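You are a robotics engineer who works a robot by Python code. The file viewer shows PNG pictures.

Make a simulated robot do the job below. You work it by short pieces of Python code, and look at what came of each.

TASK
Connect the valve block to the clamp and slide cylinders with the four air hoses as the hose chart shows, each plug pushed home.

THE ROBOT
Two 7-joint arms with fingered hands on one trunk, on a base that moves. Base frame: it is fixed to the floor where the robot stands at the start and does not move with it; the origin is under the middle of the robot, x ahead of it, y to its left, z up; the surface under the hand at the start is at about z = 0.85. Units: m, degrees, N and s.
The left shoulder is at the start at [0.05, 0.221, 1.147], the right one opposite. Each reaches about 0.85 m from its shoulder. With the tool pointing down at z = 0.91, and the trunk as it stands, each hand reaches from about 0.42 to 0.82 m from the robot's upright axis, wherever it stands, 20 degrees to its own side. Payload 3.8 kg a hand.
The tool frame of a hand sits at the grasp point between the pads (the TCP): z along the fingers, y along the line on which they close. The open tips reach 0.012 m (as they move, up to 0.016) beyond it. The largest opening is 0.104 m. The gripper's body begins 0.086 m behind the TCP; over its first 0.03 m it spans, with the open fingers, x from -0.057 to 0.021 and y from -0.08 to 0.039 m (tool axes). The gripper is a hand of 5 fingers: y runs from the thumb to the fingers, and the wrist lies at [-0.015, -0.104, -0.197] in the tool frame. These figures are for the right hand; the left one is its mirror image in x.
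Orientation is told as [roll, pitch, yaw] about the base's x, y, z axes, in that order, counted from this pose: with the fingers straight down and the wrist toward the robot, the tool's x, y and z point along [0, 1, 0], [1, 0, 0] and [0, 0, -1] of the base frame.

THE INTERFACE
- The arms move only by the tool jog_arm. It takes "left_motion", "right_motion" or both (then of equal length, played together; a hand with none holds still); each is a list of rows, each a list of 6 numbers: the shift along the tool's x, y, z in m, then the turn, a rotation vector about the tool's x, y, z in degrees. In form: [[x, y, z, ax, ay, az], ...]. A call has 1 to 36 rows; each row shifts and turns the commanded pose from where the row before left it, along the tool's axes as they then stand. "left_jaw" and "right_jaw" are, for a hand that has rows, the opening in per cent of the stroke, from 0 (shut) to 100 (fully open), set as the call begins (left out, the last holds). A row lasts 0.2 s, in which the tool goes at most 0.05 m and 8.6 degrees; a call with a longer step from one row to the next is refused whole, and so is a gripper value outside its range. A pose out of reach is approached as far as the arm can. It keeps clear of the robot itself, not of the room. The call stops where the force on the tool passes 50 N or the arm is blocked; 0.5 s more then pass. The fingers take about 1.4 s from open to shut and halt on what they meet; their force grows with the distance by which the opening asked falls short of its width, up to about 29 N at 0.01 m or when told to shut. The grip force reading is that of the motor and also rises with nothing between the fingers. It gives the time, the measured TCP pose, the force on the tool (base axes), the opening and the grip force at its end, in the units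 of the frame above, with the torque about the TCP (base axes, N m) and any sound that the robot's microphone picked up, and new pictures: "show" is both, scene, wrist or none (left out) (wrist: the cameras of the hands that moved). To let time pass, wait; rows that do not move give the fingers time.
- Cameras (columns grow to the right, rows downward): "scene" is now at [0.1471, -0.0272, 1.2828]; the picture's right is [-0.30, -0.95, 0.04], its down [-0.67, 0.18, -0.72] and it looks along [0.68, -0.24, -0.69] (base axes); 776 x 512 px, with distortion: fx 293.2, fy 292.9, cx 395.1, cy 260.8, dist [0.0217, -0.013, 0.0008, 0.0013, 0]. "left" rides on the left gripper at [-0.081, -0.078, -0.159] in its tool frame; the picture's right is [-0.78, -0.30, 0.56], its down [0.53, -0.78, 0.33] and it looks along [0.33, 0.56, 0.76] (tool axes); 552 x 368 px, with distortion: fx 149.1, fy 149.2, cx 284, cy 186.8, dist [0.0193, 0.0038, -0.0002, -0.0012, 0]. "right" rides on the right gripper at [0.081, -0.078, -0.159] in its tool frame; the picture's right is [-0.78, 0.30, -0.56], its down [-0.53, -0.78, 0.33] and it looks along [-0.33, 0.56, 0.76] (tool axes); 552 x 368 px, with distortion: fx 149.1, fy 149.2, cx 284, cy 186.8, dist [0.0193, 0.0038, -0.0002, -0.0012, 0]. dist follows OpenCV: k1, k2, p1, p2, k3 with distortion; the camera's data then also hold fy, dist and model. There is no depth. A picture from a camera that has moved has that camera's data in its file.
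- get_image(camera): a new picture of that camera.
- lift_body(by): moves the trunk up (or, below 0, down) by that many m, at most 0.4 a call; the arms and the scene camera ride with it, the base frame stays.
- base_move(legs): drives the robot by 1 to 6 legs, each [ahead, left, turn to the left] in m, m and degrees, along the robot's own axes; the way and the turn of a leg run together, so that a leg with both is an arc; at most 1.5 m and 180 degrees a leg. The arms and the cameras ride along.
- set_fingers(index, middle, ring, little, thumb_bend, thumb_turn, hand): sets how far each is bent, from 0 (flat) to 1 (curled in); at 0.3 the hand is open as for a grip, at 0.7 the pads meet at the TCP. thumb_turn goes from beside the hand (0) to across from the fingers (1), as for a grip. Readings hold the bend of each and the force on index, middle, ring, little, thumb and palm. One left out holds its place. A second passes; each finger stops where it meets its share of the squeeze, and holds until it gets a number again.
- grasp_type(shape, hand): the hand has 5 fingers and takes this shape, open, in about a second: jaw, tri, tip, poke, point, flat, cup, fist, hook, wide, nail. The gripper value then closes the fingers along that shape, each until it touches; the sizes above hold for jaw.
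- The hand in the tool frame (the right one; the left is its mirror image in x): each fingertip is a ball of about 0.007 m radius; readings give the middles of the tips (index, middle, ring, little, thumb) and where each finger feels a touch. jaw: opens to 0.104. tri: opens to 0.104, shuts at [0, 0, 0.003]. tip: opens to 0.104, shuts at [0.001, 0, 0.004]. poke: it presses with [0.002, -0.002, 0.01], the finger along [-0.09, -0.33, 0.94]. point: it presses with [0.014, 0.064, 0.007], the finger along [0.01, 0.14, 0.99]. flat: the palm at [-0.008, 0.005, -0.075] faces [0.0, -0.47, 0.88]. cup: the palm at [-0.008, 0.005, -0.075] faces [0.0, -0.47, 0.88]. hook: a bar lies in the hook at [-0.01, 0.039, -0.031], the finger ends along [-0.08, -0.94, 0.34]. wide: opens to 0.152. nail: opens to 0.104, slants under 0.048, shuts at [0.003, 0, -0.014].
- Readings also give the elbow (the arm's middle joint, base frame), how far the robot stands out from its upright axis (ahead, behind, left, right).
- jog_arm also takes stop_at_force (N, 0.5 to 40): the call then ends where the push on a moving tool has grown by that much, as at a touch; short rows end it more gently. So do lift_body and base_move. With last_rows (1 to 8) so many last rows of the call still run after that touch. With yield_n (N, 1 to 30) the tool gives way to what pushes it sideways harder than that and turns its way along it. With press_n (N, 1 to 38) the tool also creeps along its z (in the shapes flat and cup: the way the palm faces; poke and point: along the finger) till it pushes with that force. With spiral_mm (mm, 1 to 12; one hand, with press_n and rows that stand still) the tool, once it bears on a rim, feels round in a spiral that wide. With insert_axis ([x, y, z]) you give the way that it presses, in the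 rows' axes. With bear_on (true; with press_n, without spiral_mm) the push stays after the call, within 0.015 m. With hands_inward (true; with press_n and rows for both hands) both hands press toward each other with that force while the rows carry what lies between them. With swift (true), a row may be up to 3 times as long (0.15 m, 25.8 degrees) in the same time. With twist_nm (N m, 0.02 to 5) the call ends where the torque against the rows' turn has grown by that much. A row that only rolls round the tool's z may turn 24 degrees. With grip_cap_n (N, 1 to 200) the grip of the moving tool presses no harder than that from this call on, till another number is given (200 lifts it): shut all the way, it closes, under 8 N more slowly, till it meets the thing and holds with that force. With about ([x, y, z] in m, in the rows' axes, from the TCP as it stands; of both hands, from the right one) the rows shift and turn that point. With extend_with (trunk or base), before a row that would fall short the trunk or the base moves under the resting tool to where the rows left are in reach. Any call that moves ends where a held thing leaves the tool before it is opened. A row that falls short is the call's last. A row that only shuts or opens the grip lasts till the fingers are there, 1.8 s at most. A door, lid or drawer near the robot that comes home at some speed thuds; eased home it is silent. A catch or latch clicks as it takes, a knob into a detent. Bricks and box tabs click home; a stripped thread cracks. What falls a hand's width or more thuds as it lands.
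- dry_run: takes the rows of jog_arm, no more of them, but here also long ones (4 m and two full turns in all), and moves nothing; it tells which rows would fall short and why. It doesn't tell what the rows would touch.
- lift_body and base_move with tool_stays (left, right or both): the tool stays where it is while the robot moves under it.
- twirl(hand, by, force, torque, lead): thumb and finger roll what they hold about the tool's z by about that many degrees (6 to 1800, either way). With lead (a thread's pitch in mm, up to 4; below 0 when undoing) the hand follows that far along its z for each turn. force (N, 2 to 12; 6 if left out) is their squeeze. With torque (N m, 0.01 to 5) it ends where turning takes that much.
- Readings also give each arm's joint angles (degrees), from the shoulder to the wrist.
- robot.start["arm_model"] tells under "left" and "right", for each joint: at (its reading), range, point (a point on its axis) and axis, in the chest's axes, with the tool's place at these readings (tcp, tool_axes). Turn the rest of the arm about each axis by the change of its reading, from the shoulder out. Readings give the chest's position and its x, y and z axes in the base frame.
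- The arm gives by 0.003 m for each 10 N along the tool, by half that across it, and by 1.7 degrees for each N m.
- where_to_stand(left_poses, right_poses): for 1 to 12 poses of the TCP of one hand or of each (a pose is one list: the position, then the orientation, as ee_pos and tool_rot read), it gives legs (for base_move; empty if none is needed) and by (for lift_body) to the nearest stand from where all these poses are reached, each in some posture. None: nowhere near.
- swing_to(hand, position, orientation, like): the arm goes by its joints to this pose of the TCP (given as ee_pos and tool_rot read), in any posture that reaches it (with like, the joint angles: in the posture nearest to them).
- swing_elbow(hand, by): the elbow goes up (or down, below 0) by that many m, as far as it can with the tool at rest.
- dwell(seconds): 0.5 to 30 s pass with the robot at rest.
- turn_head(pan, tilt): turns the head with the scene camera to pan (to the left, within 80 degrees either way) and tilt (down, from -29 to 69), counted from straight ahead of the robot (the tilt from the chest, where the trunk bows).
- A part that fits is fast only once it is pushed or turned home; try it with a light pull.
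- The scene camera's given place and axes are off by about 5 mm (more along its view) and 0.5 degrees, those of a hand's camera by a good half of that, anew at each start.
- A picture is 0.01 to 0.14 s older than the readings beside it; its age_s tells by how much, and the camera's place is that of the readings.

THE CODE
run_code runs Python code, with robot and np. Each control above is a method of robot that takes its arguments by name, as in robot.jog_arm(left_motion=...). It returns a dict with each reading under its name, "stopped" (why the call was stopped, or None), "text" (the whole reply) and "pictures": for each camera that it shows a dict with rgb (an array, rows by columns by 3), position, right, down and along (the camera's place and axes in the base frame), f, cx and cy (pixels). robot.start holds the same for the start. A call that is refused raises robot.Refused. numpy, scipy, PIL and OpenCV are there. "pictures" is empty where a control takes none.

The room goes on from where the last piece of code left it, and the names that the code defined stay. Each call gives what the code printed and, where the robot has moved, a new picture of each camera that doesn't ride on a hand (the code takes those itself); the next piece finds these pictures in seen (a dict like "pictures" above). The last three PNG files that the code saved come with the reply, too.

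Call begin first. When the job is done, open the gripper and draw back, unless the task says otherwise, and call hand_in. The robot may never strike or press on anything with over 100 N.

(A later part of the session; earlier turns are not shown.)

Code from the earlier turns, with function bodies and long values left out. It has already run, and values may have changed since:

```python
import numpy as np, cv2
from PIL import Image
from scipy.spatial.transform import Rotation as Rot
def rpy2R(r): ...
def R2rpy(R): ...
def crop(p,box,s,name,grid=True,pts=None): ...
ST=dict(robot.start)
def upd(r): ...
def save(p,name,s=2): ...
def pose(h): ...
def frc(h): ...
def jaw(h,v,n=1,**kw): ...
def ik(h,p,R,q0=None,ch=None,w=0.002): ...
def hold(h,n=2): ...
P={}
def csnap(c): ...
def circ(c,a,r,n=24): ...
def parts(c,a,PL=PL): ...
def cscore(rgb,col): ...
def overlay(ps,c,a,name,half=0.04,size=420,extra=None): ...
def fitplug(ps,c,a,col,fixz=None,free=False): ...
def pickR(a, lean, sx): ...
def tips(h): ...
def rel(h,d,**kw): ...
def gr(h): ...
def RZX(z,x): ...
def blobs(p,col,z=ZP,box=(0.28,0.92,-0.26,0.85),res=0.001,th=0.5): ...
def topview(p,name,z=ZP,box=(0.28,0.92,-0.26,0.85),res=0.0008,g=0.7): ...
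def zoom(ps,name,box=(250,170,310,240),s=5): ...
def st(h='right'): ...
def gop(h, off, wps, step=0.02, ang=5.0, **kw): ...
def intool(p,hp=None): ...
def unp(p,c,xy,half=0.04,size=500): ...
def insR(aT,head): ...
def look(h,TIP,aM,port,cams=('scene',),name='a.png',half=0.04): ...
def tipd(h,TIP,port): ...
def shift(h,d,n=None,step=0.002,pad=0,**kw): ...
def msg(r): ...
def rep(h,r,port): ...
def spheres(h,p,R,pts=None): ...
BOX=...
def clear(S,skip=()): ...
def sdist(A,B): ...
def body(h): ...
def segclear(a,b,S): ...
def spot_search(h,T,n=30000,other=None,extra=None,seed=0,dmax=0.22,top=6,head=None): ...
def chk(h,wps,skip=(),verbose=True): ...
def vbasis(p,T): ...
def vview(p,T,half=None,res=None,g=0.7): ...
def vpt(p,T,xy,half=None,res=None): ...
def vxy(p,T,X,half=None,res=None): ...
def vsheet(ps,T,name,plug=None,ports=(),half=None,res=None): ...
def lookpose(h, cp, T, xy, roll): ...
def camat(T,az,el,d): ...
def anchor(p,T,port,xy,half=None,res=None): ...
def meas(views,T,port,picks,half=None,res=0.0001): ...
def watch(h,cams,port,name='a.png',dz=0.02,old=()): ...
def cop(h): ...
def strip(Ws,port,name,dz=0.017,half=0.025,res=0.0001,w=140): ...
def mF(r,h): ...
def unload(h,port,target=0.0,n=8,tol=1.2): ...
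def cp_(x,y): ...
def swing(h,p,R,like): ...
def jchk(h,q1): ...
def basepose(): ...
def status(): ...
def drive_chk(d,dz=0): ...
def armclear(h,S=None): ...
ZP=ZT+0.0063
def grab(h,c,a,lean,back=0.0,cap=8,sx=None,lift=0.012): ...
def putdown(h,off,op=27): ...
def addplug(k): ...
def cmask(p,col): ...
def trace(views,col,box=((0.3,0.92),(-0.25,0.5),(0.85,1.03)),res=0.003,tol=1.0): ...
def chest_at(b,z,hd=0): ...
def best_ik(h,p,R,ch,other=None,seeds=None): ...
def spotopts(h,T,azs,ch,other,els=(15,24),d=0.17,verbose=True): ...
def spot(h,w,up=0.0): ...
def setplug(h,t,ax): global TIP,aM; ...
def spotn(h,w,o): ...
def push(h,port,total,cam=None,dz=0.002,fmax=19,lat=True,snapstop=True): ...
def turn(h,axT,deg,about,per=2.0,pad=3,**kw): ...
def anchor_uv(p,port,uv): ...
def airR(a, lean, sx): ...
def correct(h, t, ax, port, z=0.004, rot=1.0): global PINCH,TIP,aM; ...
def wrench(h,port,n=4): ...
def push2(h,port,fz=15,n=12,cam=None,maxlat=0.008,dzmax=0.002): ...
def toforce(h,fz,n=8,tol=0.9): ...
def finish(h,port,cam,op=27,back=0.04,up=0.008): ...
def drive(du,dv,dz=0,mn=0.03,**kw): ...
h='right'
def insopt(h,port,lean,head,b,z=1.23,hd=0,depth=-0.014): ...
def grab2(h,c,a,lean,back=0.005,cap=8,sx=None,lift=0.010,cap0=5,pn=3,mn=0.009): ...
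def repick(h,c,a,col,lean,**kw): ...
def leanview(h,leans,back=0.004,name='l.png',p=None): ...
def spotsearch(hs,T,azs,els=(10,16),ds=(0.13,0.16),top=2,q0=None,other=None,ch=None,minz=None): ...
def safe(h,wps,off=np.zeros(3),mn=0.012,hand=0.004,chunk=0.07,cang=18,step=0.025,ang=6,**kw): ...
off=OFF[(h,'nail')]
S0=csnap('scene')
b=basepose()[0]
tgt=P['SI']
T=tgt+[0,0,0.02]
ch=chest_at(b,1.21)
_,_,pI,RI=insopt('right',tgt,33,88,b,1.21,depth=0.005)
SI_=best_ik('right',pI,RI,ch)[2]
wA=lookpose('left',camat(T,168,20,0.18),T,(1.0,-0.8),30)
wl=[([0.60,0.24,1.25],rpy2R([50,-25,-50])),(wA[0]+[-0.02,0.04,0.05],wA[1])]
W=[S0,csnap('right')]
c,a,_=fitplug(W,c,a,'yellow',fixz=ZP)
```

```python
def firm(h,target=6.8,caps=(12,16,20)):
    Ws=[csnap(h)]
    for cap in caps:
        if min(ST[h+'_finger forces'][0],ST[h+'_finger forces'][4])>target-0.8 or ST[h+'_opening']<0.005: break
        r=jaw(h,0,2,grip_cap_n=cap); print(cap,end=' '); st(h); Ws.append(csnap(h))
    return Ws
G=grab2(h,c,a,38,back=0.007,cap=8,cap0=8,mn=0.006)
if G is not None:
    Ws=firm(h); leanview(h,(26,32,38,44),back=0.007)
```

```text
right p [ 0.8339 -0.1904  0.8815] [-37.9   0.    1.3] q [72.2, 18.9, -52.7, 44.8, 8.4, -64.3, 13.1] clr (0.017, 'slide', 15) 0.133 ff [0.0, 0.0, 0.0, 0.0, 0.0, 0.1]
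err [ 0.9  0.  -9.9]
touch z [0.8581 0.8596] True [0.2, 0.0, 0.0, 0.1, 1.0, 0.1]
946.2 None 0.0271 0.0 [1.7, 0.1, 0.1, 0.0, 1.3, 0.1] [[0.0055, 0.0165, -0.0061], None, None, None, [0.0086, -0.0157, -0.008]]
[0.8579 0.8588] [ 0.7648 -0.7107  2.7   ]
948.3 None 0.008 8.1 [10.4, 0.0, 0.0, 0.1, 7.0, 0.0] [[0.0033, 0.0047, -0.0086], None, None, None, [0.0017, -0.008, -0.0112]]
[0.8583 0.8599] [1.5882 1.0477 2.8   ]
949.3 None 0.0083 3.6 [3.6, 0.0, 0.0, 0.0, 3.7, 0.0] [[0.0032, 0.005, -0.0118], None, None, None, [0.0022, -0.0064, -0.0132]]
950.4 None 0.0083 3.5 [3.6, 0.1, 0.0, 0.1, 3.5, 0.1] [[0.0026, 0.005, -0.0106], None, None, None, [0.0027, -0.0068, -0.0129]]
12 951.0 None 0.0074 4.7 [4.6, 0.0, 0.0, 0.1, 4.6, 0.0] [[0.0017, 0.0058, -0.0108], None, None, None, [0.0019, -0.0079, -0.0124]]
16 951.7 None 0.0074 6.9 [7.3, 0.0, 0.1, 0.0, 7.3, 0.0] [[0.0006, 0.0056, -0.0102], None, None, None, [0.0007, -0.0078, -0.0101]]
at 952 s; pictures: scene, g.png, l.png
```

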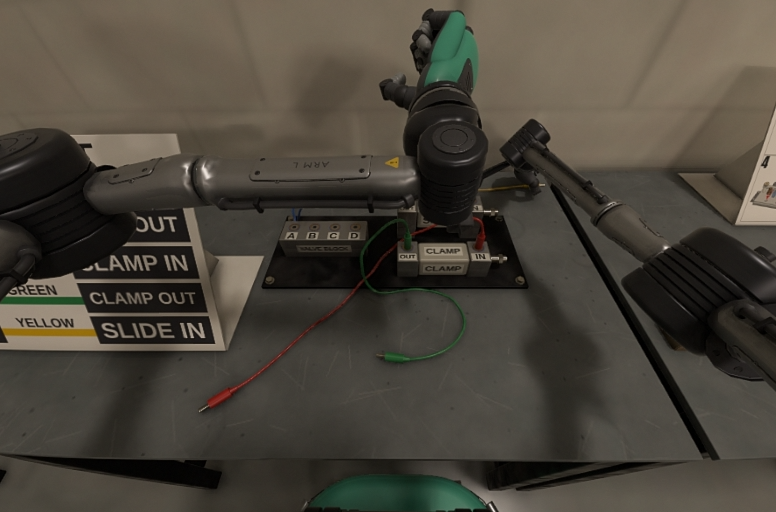

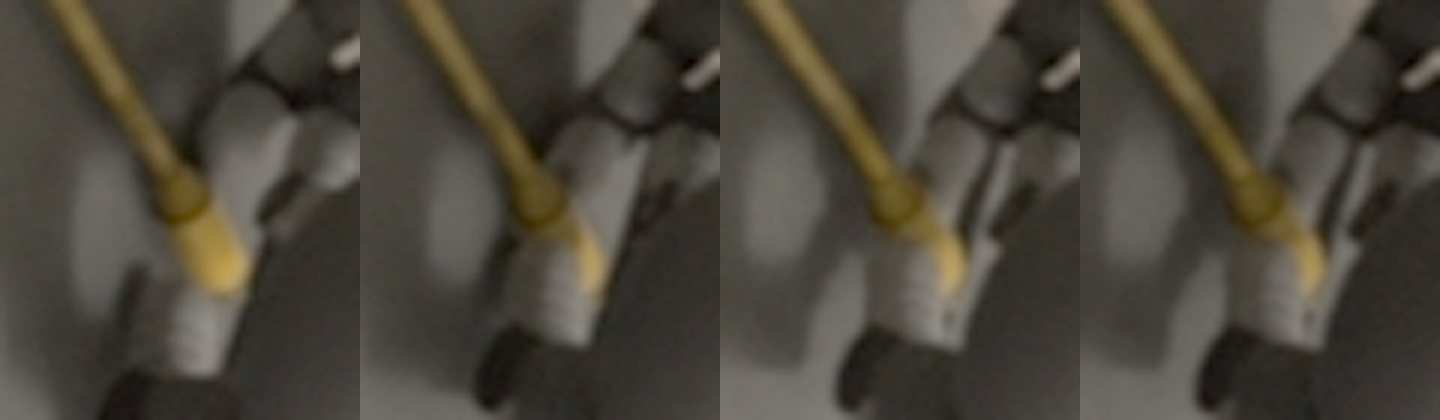

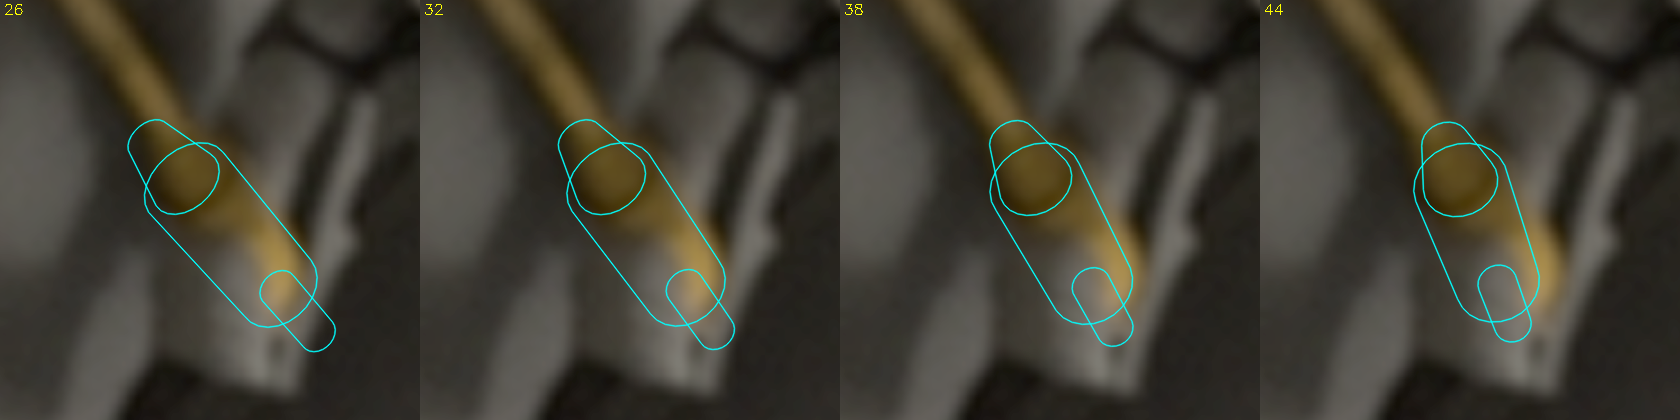

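```python
l=np.radians(35); aM=np.array([-np.cos(l),0,np.sin(l)]); PINCH=off+[0.0017,0,0.003]; TIP=PINCH+aM*0.034
shift(h,[-0.003,-0.03,0.01],step=0.015)
upd(robot.lift_body(by=0.045))
ok=safe(h,[([0.74,-0.36,0.95],airR(np.array([0,-0.94,-0.34]),35,-1))],PINCH,chunk=0.1,cang=25,step=0.03,ang=7); st(h)
p=csnap('scene'); crop(p,(200,130,700,330),3,'a.png'); save(csnap('left'),'l.png',2)
```

```text
right p [ 0.7401 -0.3611  0.95  ] [-15.1   0.   -0. ] q [51.8, 34.9, -8.8, 61.3, 25.8, -68.9, -15.4] clr (0.08, 'other', 20) 0.232 ff [7.9, 0.0, 0.1, 0.0, 7.8, 0.0]
956.2 None 0.0069 7.5 [7.9, 0.0, 0.1, 0.0, 7.8, 0.0] [[0.0017, 0.0043, -0.0102], None, None, None, [0.001, -0.0076, -0.0114]]
at 956 s; pictures: scene, a.png, l.png
```

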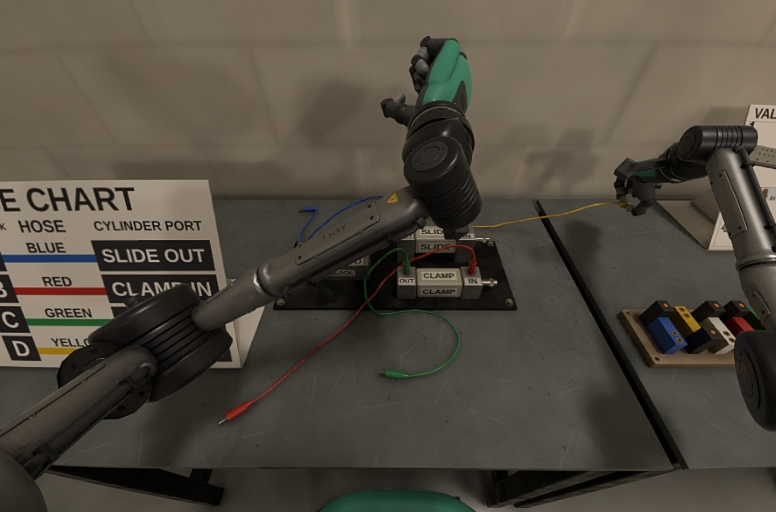

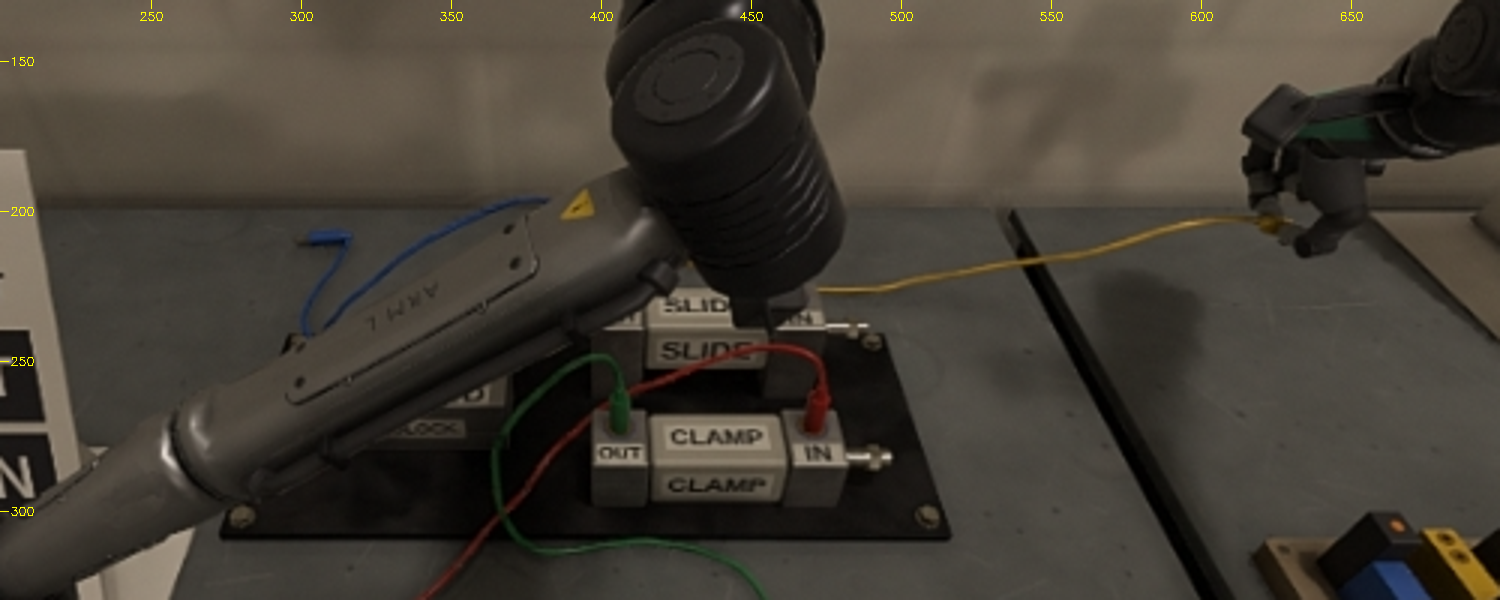

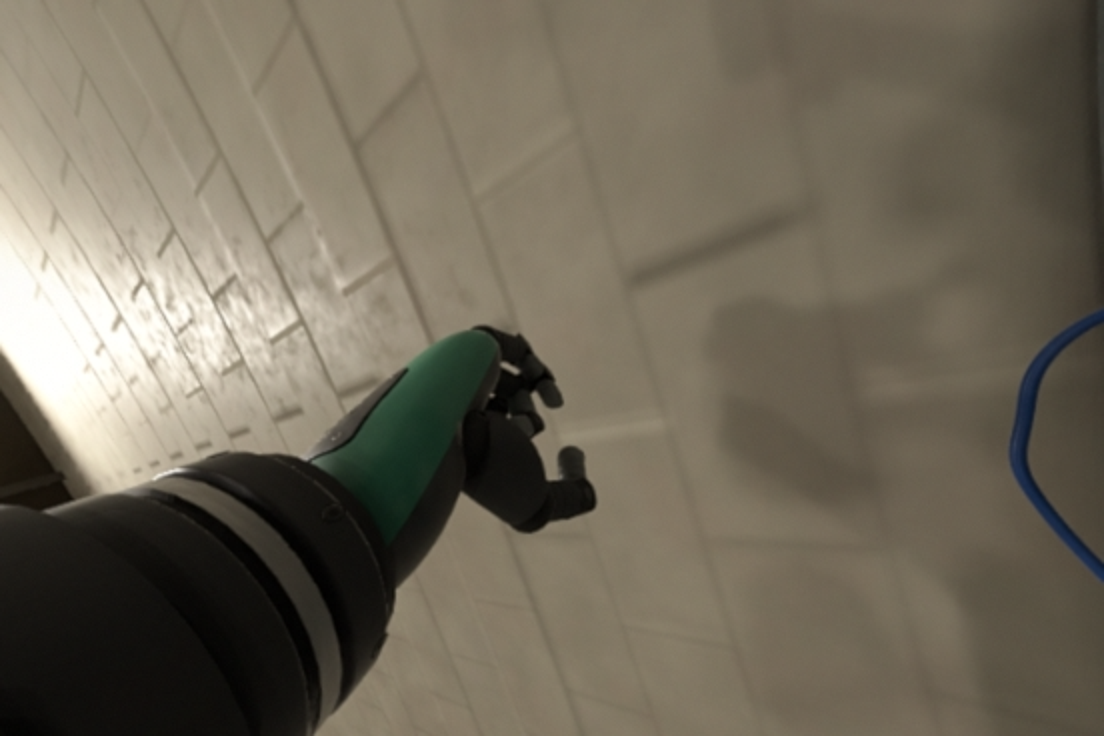

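```python
wps=[([0.72,-0.24,1.04],airR(np.array([0,-0.5,-0.866]),35,-1)),([0.70,-0.10,1.03],insR(aM,88)),(tgt+[0,0,0.034+0.015],insR(aM,88))]
ok=safe(h,wps,PINCH,chunk=0.1,cang=25,step=0.03,ang=7); st(h)
print(tipd(h,TIP,tgt))
if ok:
    chk('left',[wA]); V1=spot('left',wA)
    W=watch(h,['right'],tgt,dz=0.025,old=[V1]); save(V1,'l.png',2)
```

```text
right p [ 0.6914 -0.0174  0.9768] [54.9 -0.1 -2. ] q [29.2, 13.2, 1.2, 90.5, 56.8, -69.4, 21.7] clr (0.036, 'table', 20) 0.123 ff [7.3, 0.1, 0.0, 0.0, 7.4, 0.1]
961.8 None 0.0069 6.6 [7.3, 0.1, 0.0, 0.0, 7.4, 0.1] [[0.0011, 0.0034, -0.0096], None, None, None, [0.001, -0.0078, -0.0106]]
[-1.1  0.5 13.9]
chk [('archR', (0.05, 15)), ('archB', (0.062, 3)), ('chart', (0.065, 20))] arm-arm 0.057 ikerr 0.0 q [ 55.   6. -68.  95. -47. -74.   3.] | every row is in reach
left p [0.6858 0.0741 1.1066] [ 87.6 -19.8 -53.8] q [53.6, 5.2, -67.3, 94.8, -47.3, -73.3, 2.7] clr (0.051, 'archR', 15) 0.056 ff [0.0, 0.1, 0.1, 0.0, 0.0, 0.0]
model tip-port [-0.8  0.1 13.4] axis [ 0.0017 -0.0018 -1.    ]
at 965 s; pictures: scene, a.png, l.png
```

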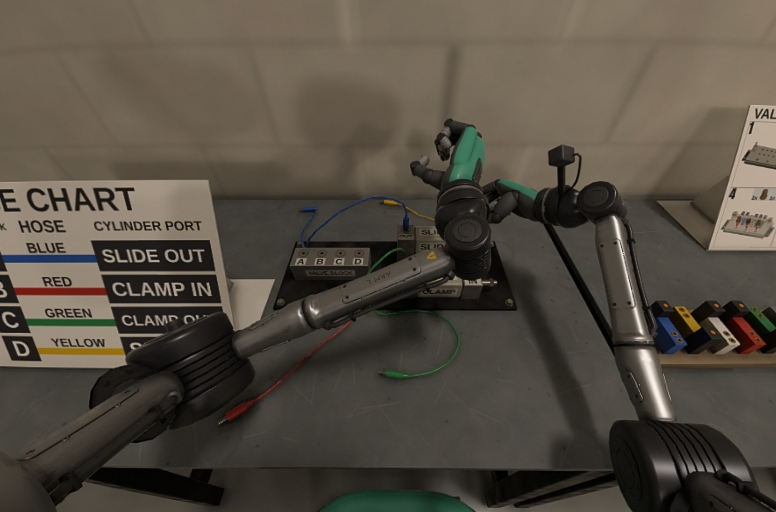

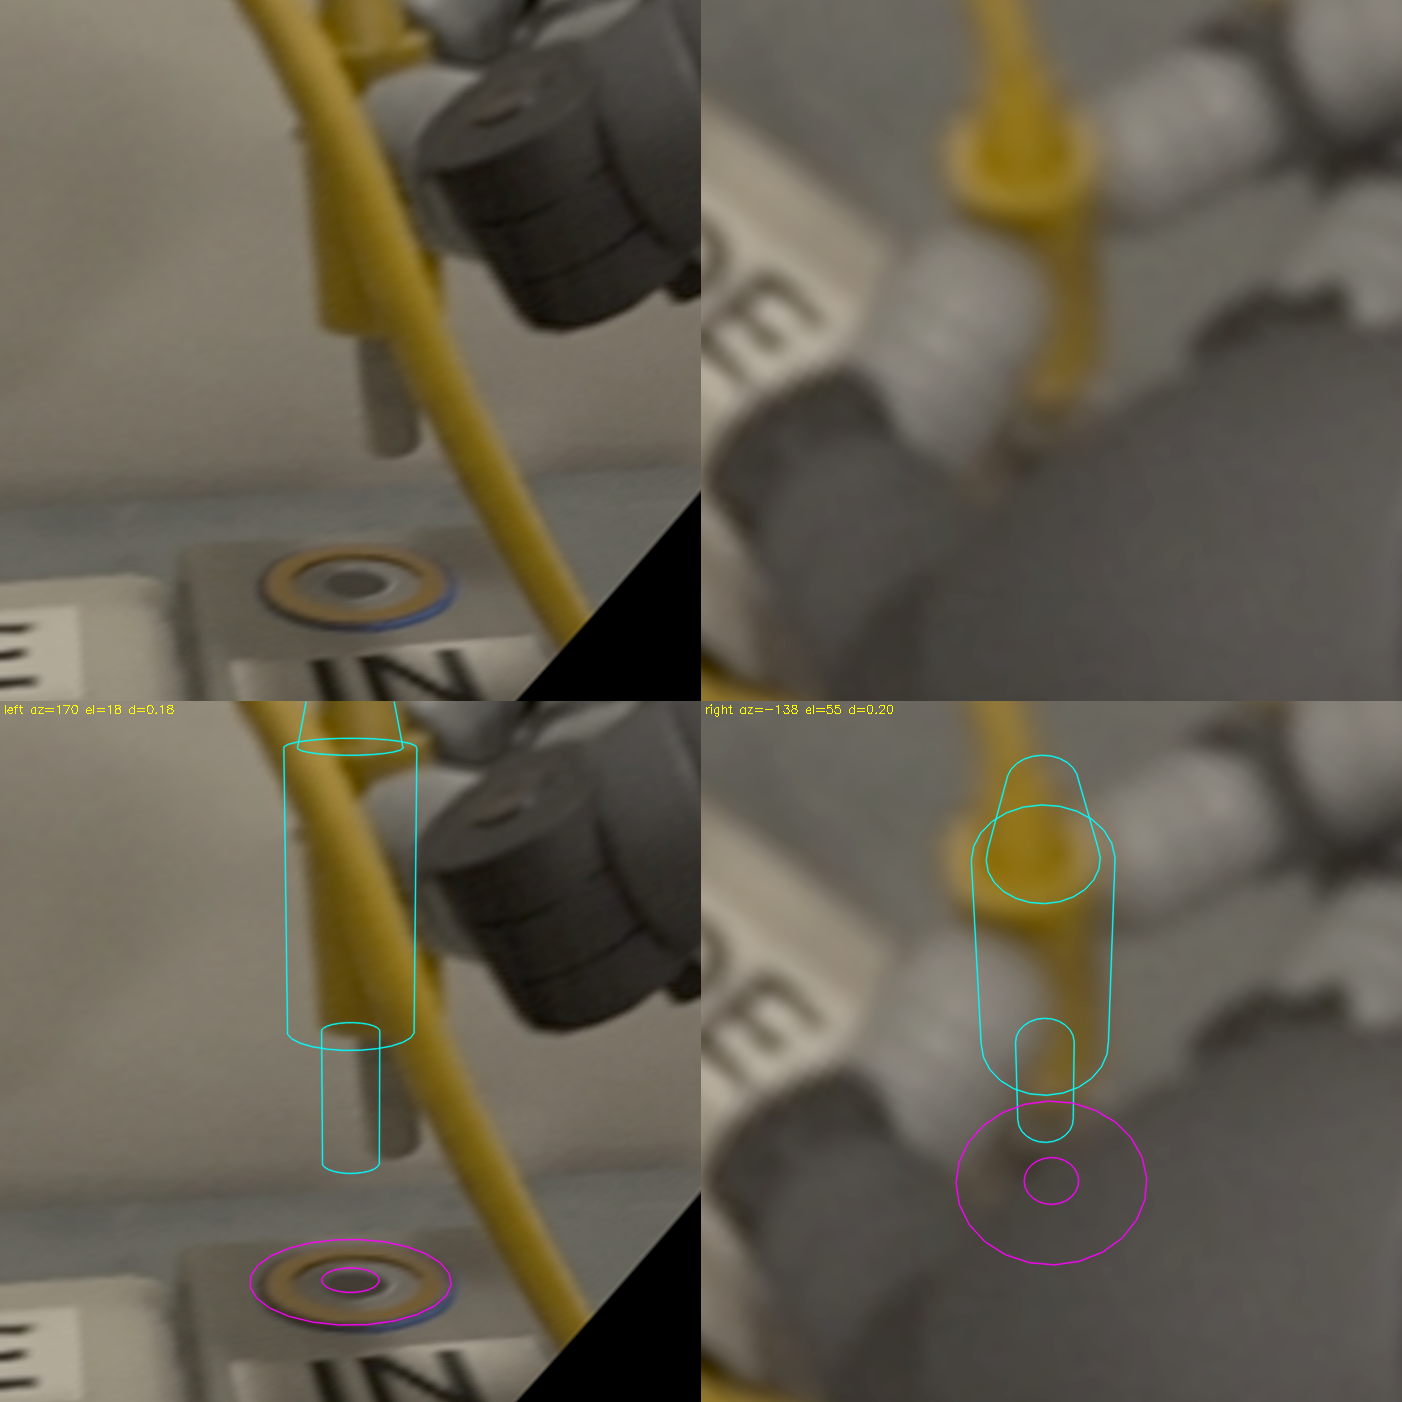

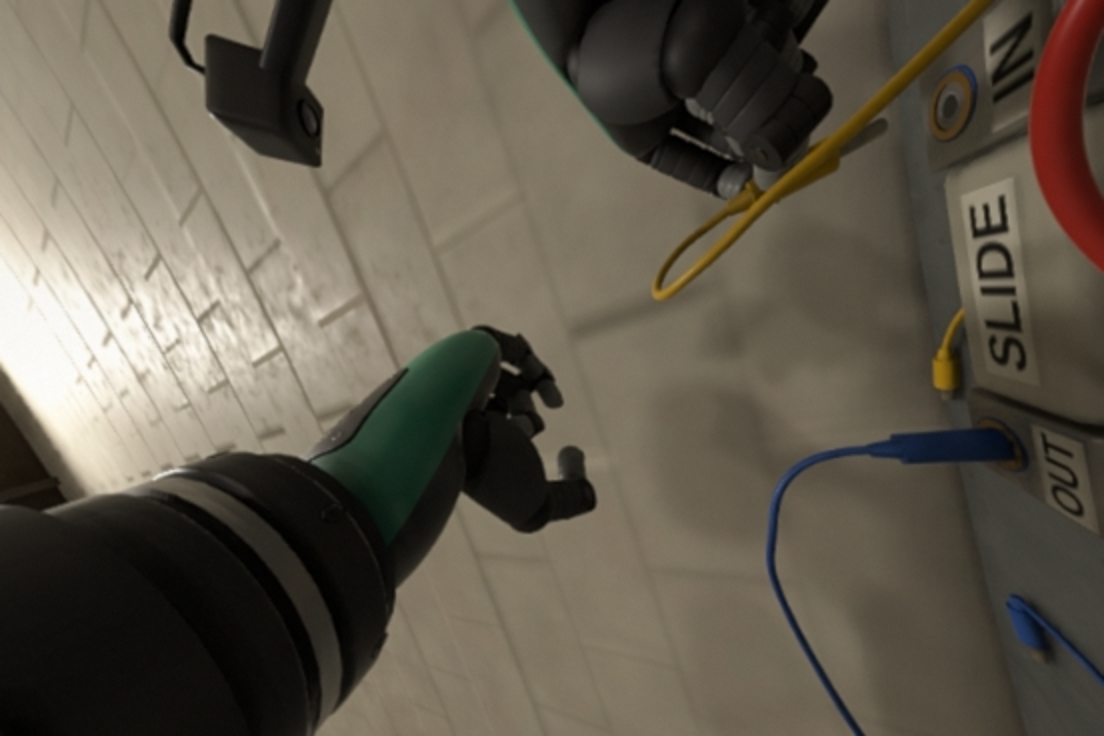

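```python
t=tgt+np.array([-2.5,-3.1,14.5])*1e-3; ax=np.array([0,-3.0,-41]); ax/=np.linalg.norm(ax)
correct(h,t,ax,tgt,z=0.008); st(h)
V1=csnap('left')
wB=lookpose('left',camat(T,138,22,0.18),T,(0.2,-0.75),42); cc=chk('left',[wB])
if cc[0]>0.005:
    ok=safe('left',[wB],mn=0.005,hand=0.0,chunk=0.1,cang=25); hold('left'); V2=csnap('left')
    W=watch(h,[],tgt,dz=0.022,old=[V1,V2]); st(h)
```

```text
TIP [-0.0243 -0.0024  0.0047] aM [-0.8579  0.0008  0.5138] lean 30.9
965.9 None 0.0068 7.0 [6.8, 0.0, 0.1, 0.0, 6.8, 0.1] [[0.0007, 0.0043, -0.0099], None, None, None, [0.0019, -0.0079, -0.0122]]
chk [('archG', (0.011, 15)), ('archR', (0.037, 15)), ('archB', (0.041, 3))] arm-arm 0.067 ikerr 0.0 q [ 66.  13. -70.  88.  -8. -54. -28.] | every row is in reach
left p [0.7518 0.0564 1.0683] [ 86.   11.8 -72.7] q [65.8, 12.3, -69.4, 88.4, -7.7, -54.0, -29.3] clr (0.011, 'archG', 15) 0.067 ff [0.0, 0.0, 0.0, 0.1, 0.0, 0.1]
model tip-port [-0.7 -0.4  8.2] axis [-0.001  -0.0032 -1.    ]
969.1 None 0.0068 6.7 [6.9, 0.0, 0.1, 0.0, 6.8, 0.0] [[0.0014, 0.0036, -0.01], None, None, None, [0.0016, -0.0081, -0.013]]
at 969 s; pictures: scene, a.png
```

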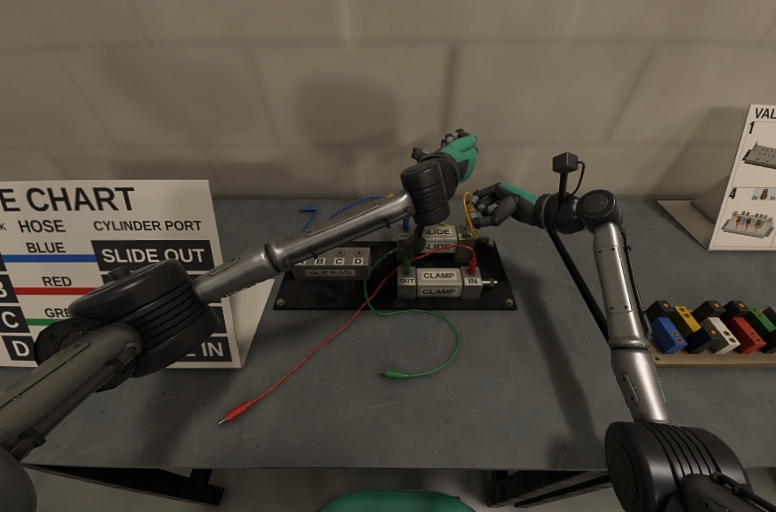

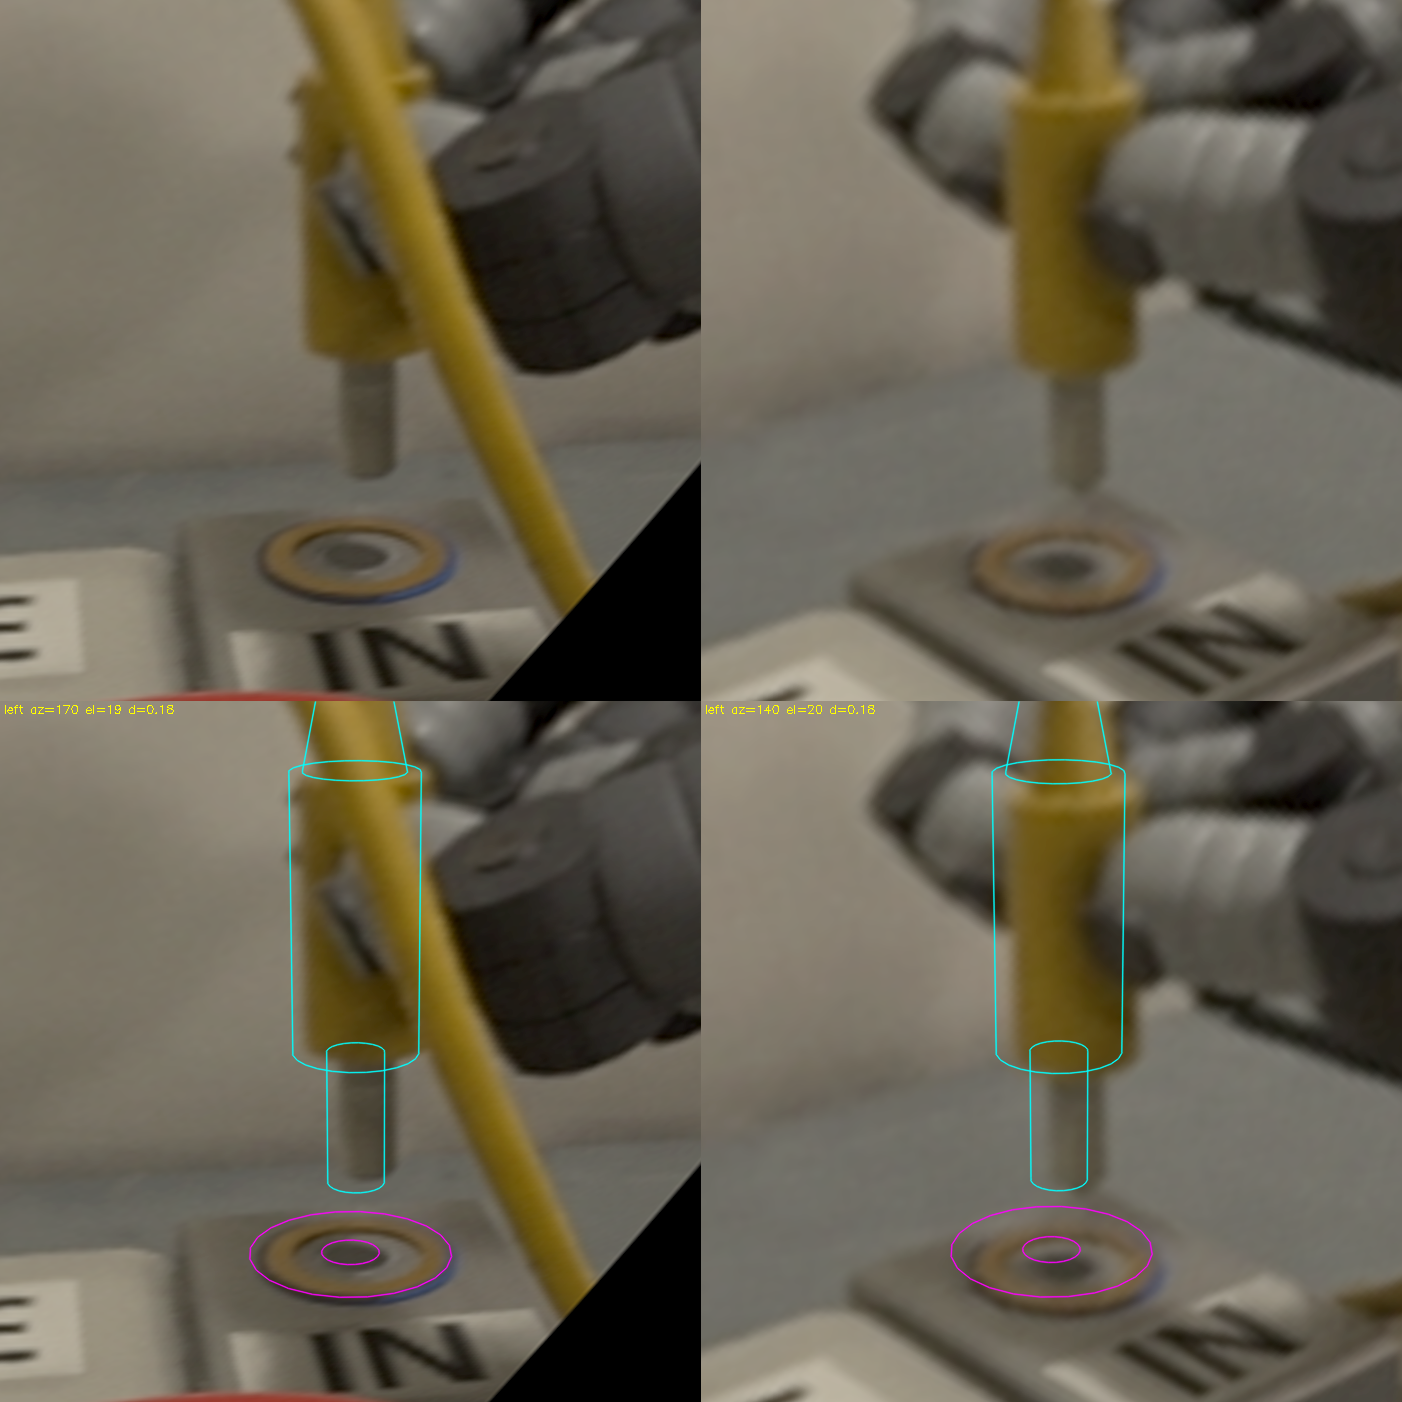

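```python
t,ax=meas(W,tgt+[0,0,0.022],tgt,[[(357,558),(370,470),(364,78)],[(1065,567),(1079,483),(1074,92)]])
correct(h,t,ax,tgt,z=0.002,rot=0.7); W0=csnap('left')
Ws,res=push(h,tgt,0.009,cam='left',dz=0.0045,fmax=6)
strip([W0]+Ws,tgt,'s.png'); print(list(clear(body(h)[1:11]).items())[:2]); st(h)
```

```text
tip-port [-0.8 -1.1  9.8] axis [-0.0083 -0.0152 -0.9998] tilt 1.0 len 0.0403 [array([ 0.6, -0.2]), array([-0.2,  0.3])] [array([ 0., -0.]), array([-0.,  0.])]
TIP [-0.0232 -0.0025  0.0032] aM [-0.8641 -0.0061  0.5032] lean 30.2
972.9 tip [-0.3  0.8 -2.1] F [-0.5 -0.1  0.2] open 0.0066 ff [6.5, 0.0, 0.0, 0.0, 7.1, 0.1] 
975.3 tip [-1.9  0.1 -7.1] F [-5.  -0.8  1.4] open 0.0058 ff [13.9, 0.0, 0.0, 0.0, 19.0, 0.0] 
end 9.0
[('rod2', (0.005, 6)), ('slide', (0.013, 5))]
975.3 None 0.0058 16.1 [13.9, 0.0, 0.0, 0.0, 19.0, 0.0] [[0.0104, 0.0028, -0.0134], None, None, None, [0.0035, -0.0089, -0.0116]]
at 975 s; pictures: scene, s.png
```

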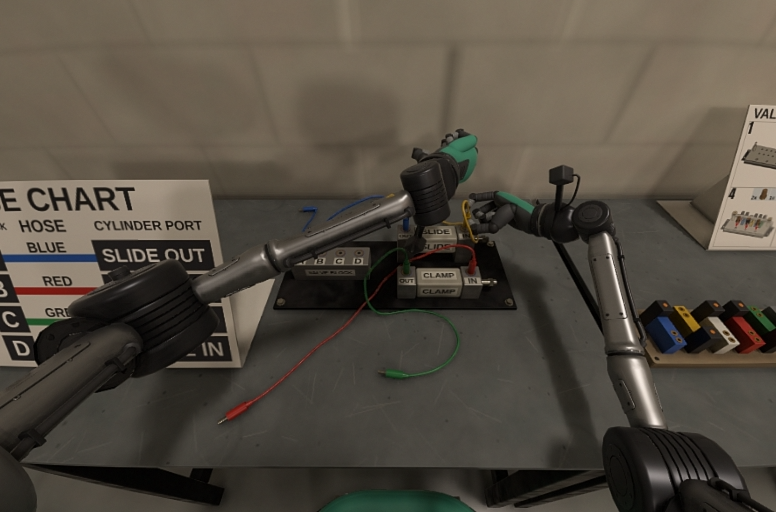

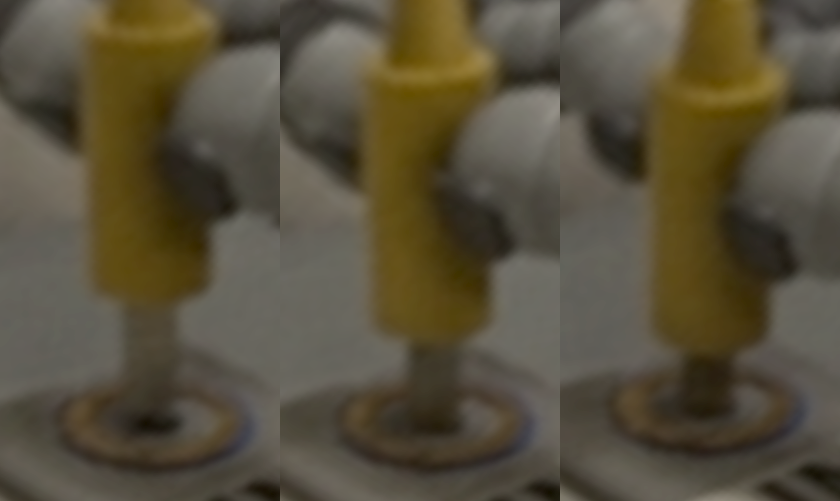

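```python
r=jaw(h,0,2,grip_cap_n=8); st(h); print(frc(h),np.array(ST['right_fingertips'])[[0,4]])
W=watch(h,['left','right'],tgt,dz=0.02)
```

```text
977.7 None 0.0063 8.6 [9.5, 0.0, 0.1, 0.0, 7.8, 0.1] [[0.0022, 0.0046, -0.0101], None, None, None, [0.0042, -0.0079, -0.0122]]
[0.3358 1.0086 1.4   ] [[ 0.0034  0.0098 -0.0132]
 [ 0.0053 -0.0133 -0.0155]]
model tip-port [ 0.6 -0.2 -7.3] axis [-0.0026  0.0003 -1.    ]
at 978 s; pictures: scene, a.png
```

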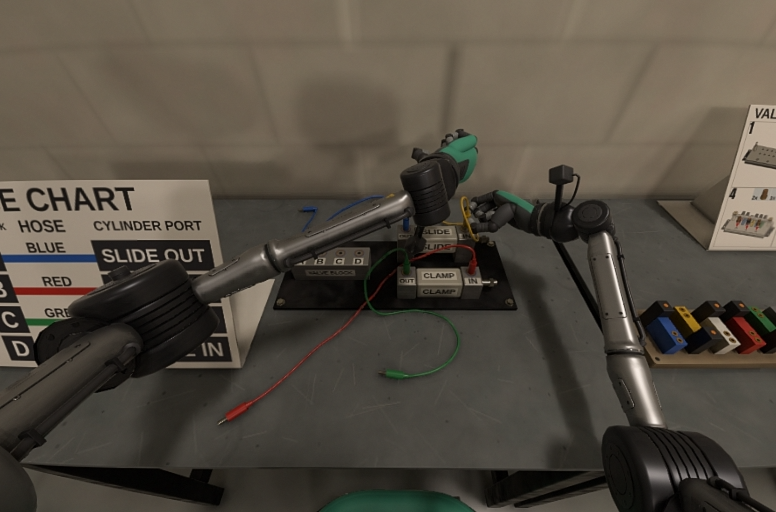

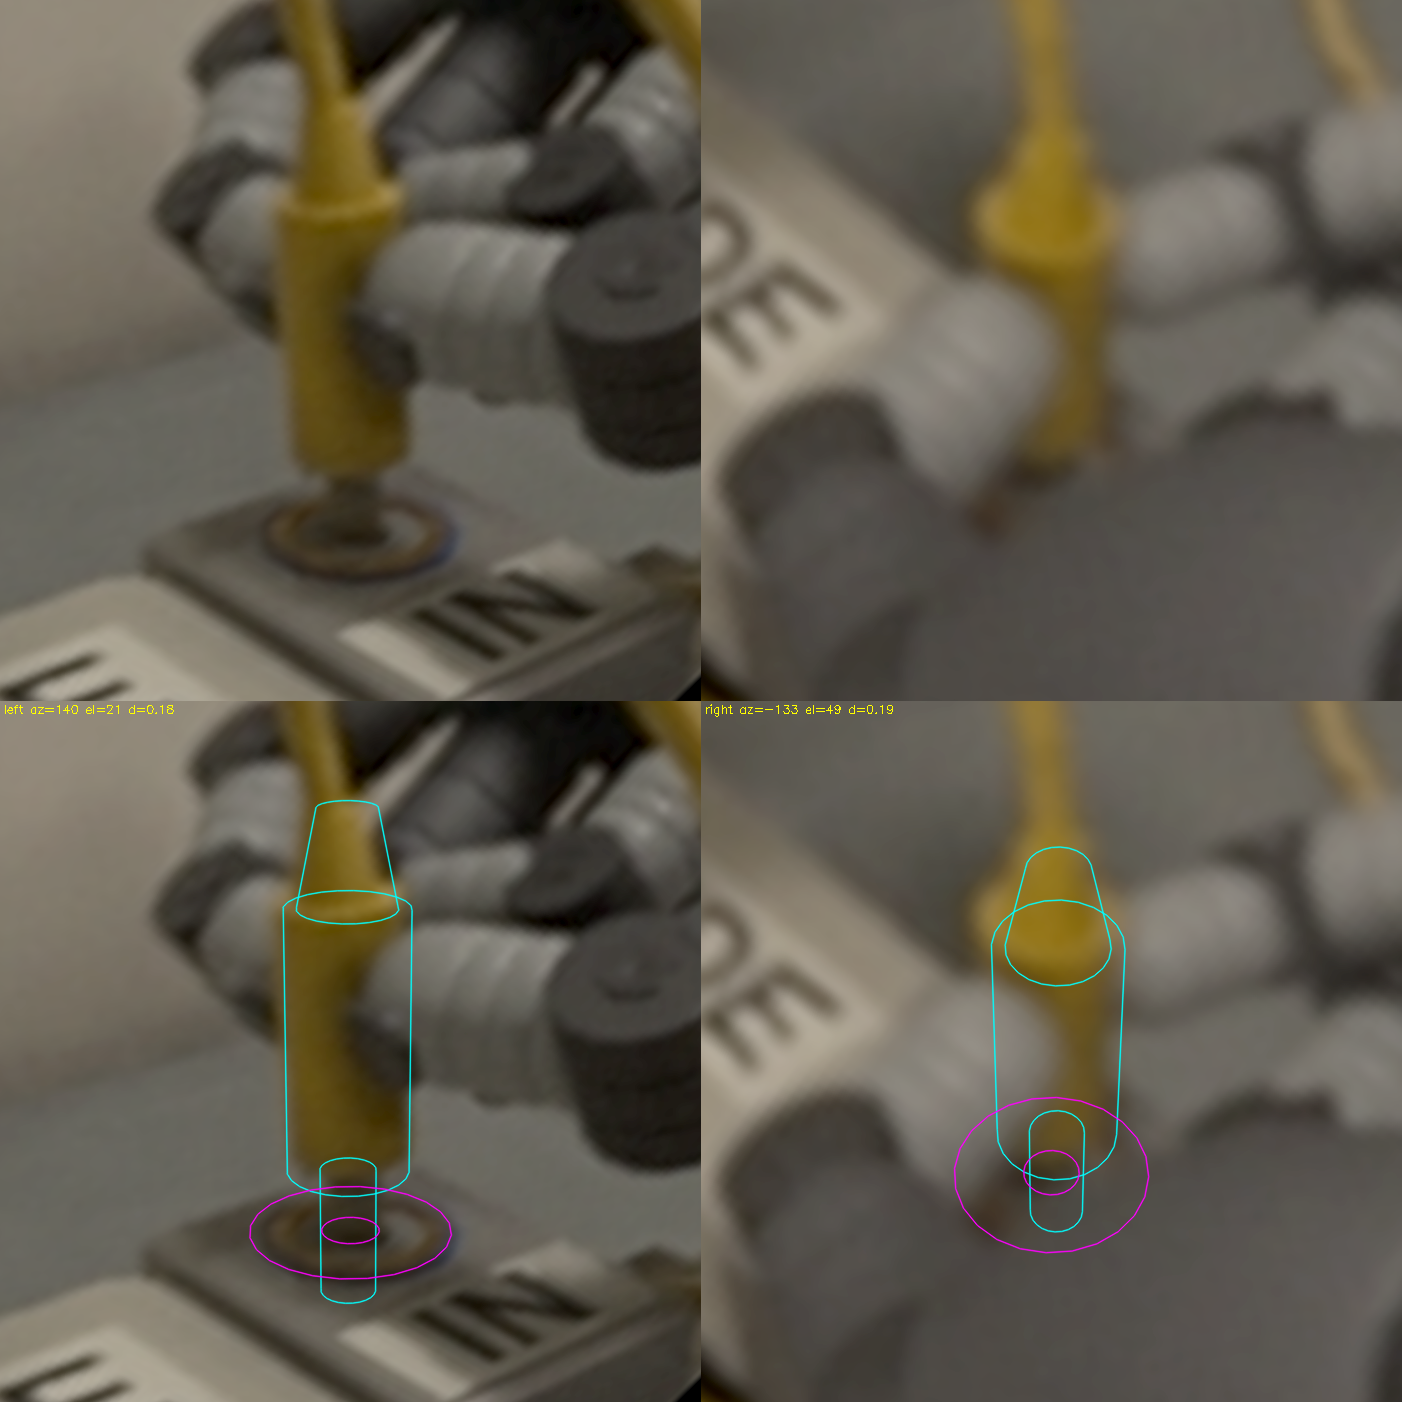

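```python
def tilt(h,deg,piv=None,cam=None):
    global aM,TIP,PINCH
    o='left' if h=='right' else 'right'; sg=1 if h=='right' else -1
    tc=ST[h+'_touch']; PINCH=(np.array(tc[0])+np.array(tc[4]))/2 if piv is None else np.array(piv)
    p,R=pose(h); R1=R@Rot.from_rotvec([0,np.radians(-deg*sg),0]).as_matrix(); p1=p+R@PINCH-R1@PINCH
    S=spheres(h,p1,R1,ik(h,p1,R1)[3]); d_=sdist(S,body(o)); cl=clear(S[11:],skip=[k for k in BOX if k.startswith('arch')]); print('arm-arm',round(d_,3),list(cl.items())[:2],list(clear(S[1:11]).items())[:2])
    if d_<0.012 or list(cl.values())[0][0]<0.004: return False
    r=turn(h,[0,1,0],-deg*sg,PINCH,per=2.0,pad=2)
    Q=Rot.from_rotvec([0,np.radians(deg*sg),0]); aM=Q.apply(aM); TIP=PINCH+Q.apply(TIP-PINCH); rep(h,r,tgt); return True
shift(h,[-0.0006,-0.0006,-0.001],step=0.001)
if tilt(h,14,piv=[0.003,-0.002,-0.011]):
    W0=csnap('left'); st(h)
    jaw(h,0,1,grip_cap_n=11)
    Ws,res=push2(h,tgt,fz=13,n=4,cam='left',dzmax=0.003)
    strip([W0]+Ws,tgt,'s.png'); st(h)
```

```text
arm-arm 0.05 [('table', (0.038, 9)), ('rod2', (0.044, 0))] [('slide', (0.016, 1)), ('rod2', (0.018, 6))]
980.4 tip [ 0.4 -0.7 -8. ] F [0.4 0.9 2.9] open 0.0067 ff [7.7, 0.1, 0.1, 0.0, 7.6, 0.1] 
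980.4 None 0.0067 8.6 [7.7, 0.1, 0.1, 0.0, 7.6, 0.1] [[0.0022, 0.004, -0.0091], None, None, None, [0.0023, -0.008, -0.0111]]
984.5 tip [-0.7 -1.1 -9.7] F [0.1 0.1 3.3] Mj [0.02 0.02] lat [ 0.7 -0.2] ff [9.9, 0.1, 0.0, 0.1, 10.4, 0.1]  
986.8 tip [ -0.1  -1.3 -12. ] F [-0.7 -0.3  6. ] Mj [-0.    0.01] lat [ 0.7 -0.2] ff [10.4, 0.0, 0.0, 0.0, 11.4, 0.0]  
989.2 tip [  0.1  -2.5 -15.5] F [-0.7 -2.   6.1] Mj [0.04 0.02] lat [ 0.7 -0.2] ff [10.2, 0.0, 0.0, 0.0, 10.9, 0.0]  
991.5 tip [  0.   -3.7 -17.3] F [-1.1 -3.4  7.2] Mj [0.06 0.01] lat [ 1.1 -1. ] ff [10.6, 0.0, 0.1, 0.1, 12.3, 0.0]  
end
991.5 None 0.0067 10.6 [10.6, 0.0, 0.1, 0.1, 12.3, 0.0] [[0.0053, 0.0041, -0.0079], None, None, None, [0.005, -0.0089, -0.0071]]
at 992 s; pictures: scene, s.png
```

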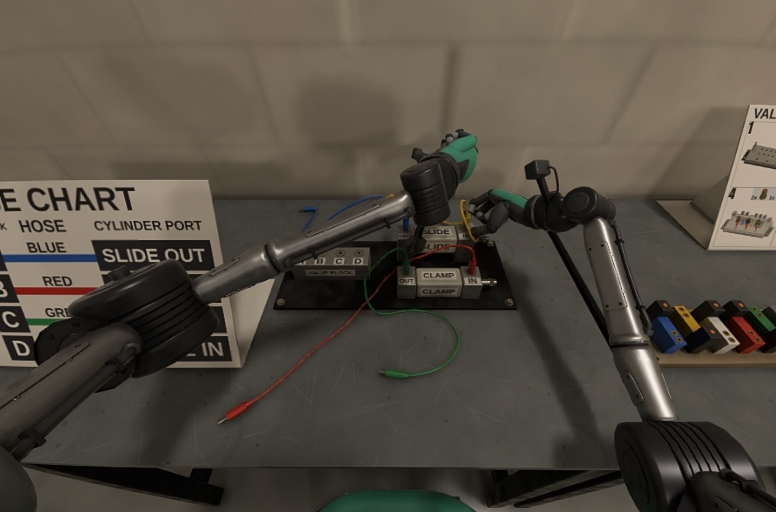

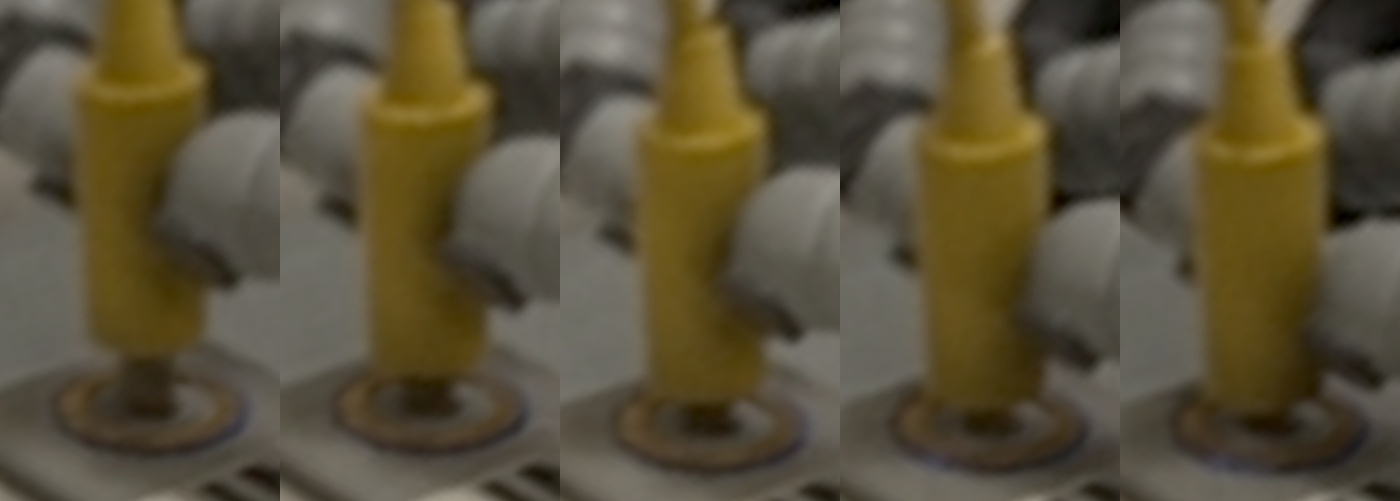

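```python
def regrip(h,port,zb=0.035,deep=0.001,cap=9,cam=None,op=24):
    r=jaw(h,op); hold(h,1); Ws=[csnap(cam)] if cam else []
    p,R=pose(h); sx=1 if h=='right' else -1; mid=np.array([0.0035*sx,-0.0015,-0.0143]); hd=R[:,2]*[1,1,0]; hd/=np.linalg.norm(hd)
    d=port+[0,0,zb]+hd*deep-(p+R@mid); print('move',np.round(d*1000,1))
    shift(h,[0,0,d[2]],step=0.005); shift(h,[d[0],d[1],0],step=0.003,pad=2)
    if cam: Ws.append(csnap(cam))
    return Ws
Ws=regrip(h,tgt,cam='left')
W=watch(h,['left','right'],tgt,dz=0.022,old=Ws[:1])
```

```text
move [-1.9  5.7 18.9]
model tip-port [-1.4  3.9 -1.7] axis [-0.0061 -0.0013 -1.    ]
at 997 s; pictures: scene
```

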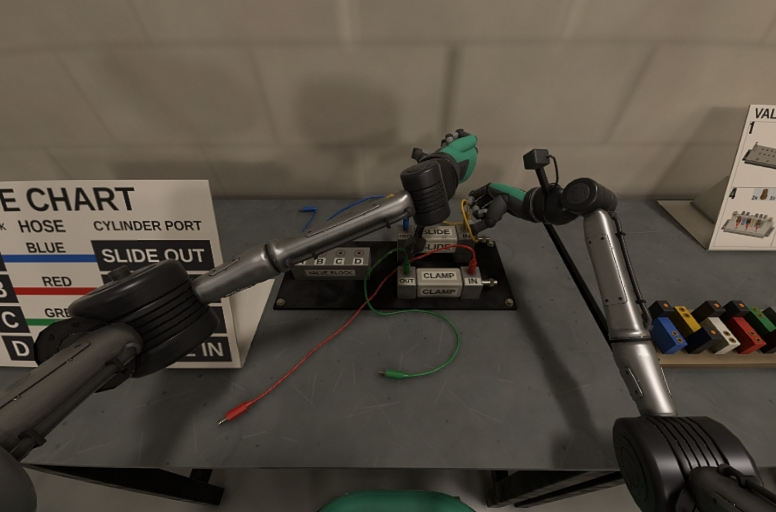

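View a.png

```text
The path a.png is not an absolute path, it should start with `/`. Maybe you meant /a.png?
```

```python
Image.open('a.png').crop((0,0,2103,701)).resize((1577,526)).save('b.png'); print(tips(h)[[0,4]]-tgt)
```

```text
[[ 0.021   0.0007  0.0298]
 [-0.0195  0.0021  0.0295]]
at 997 s; pictures: b.png
```

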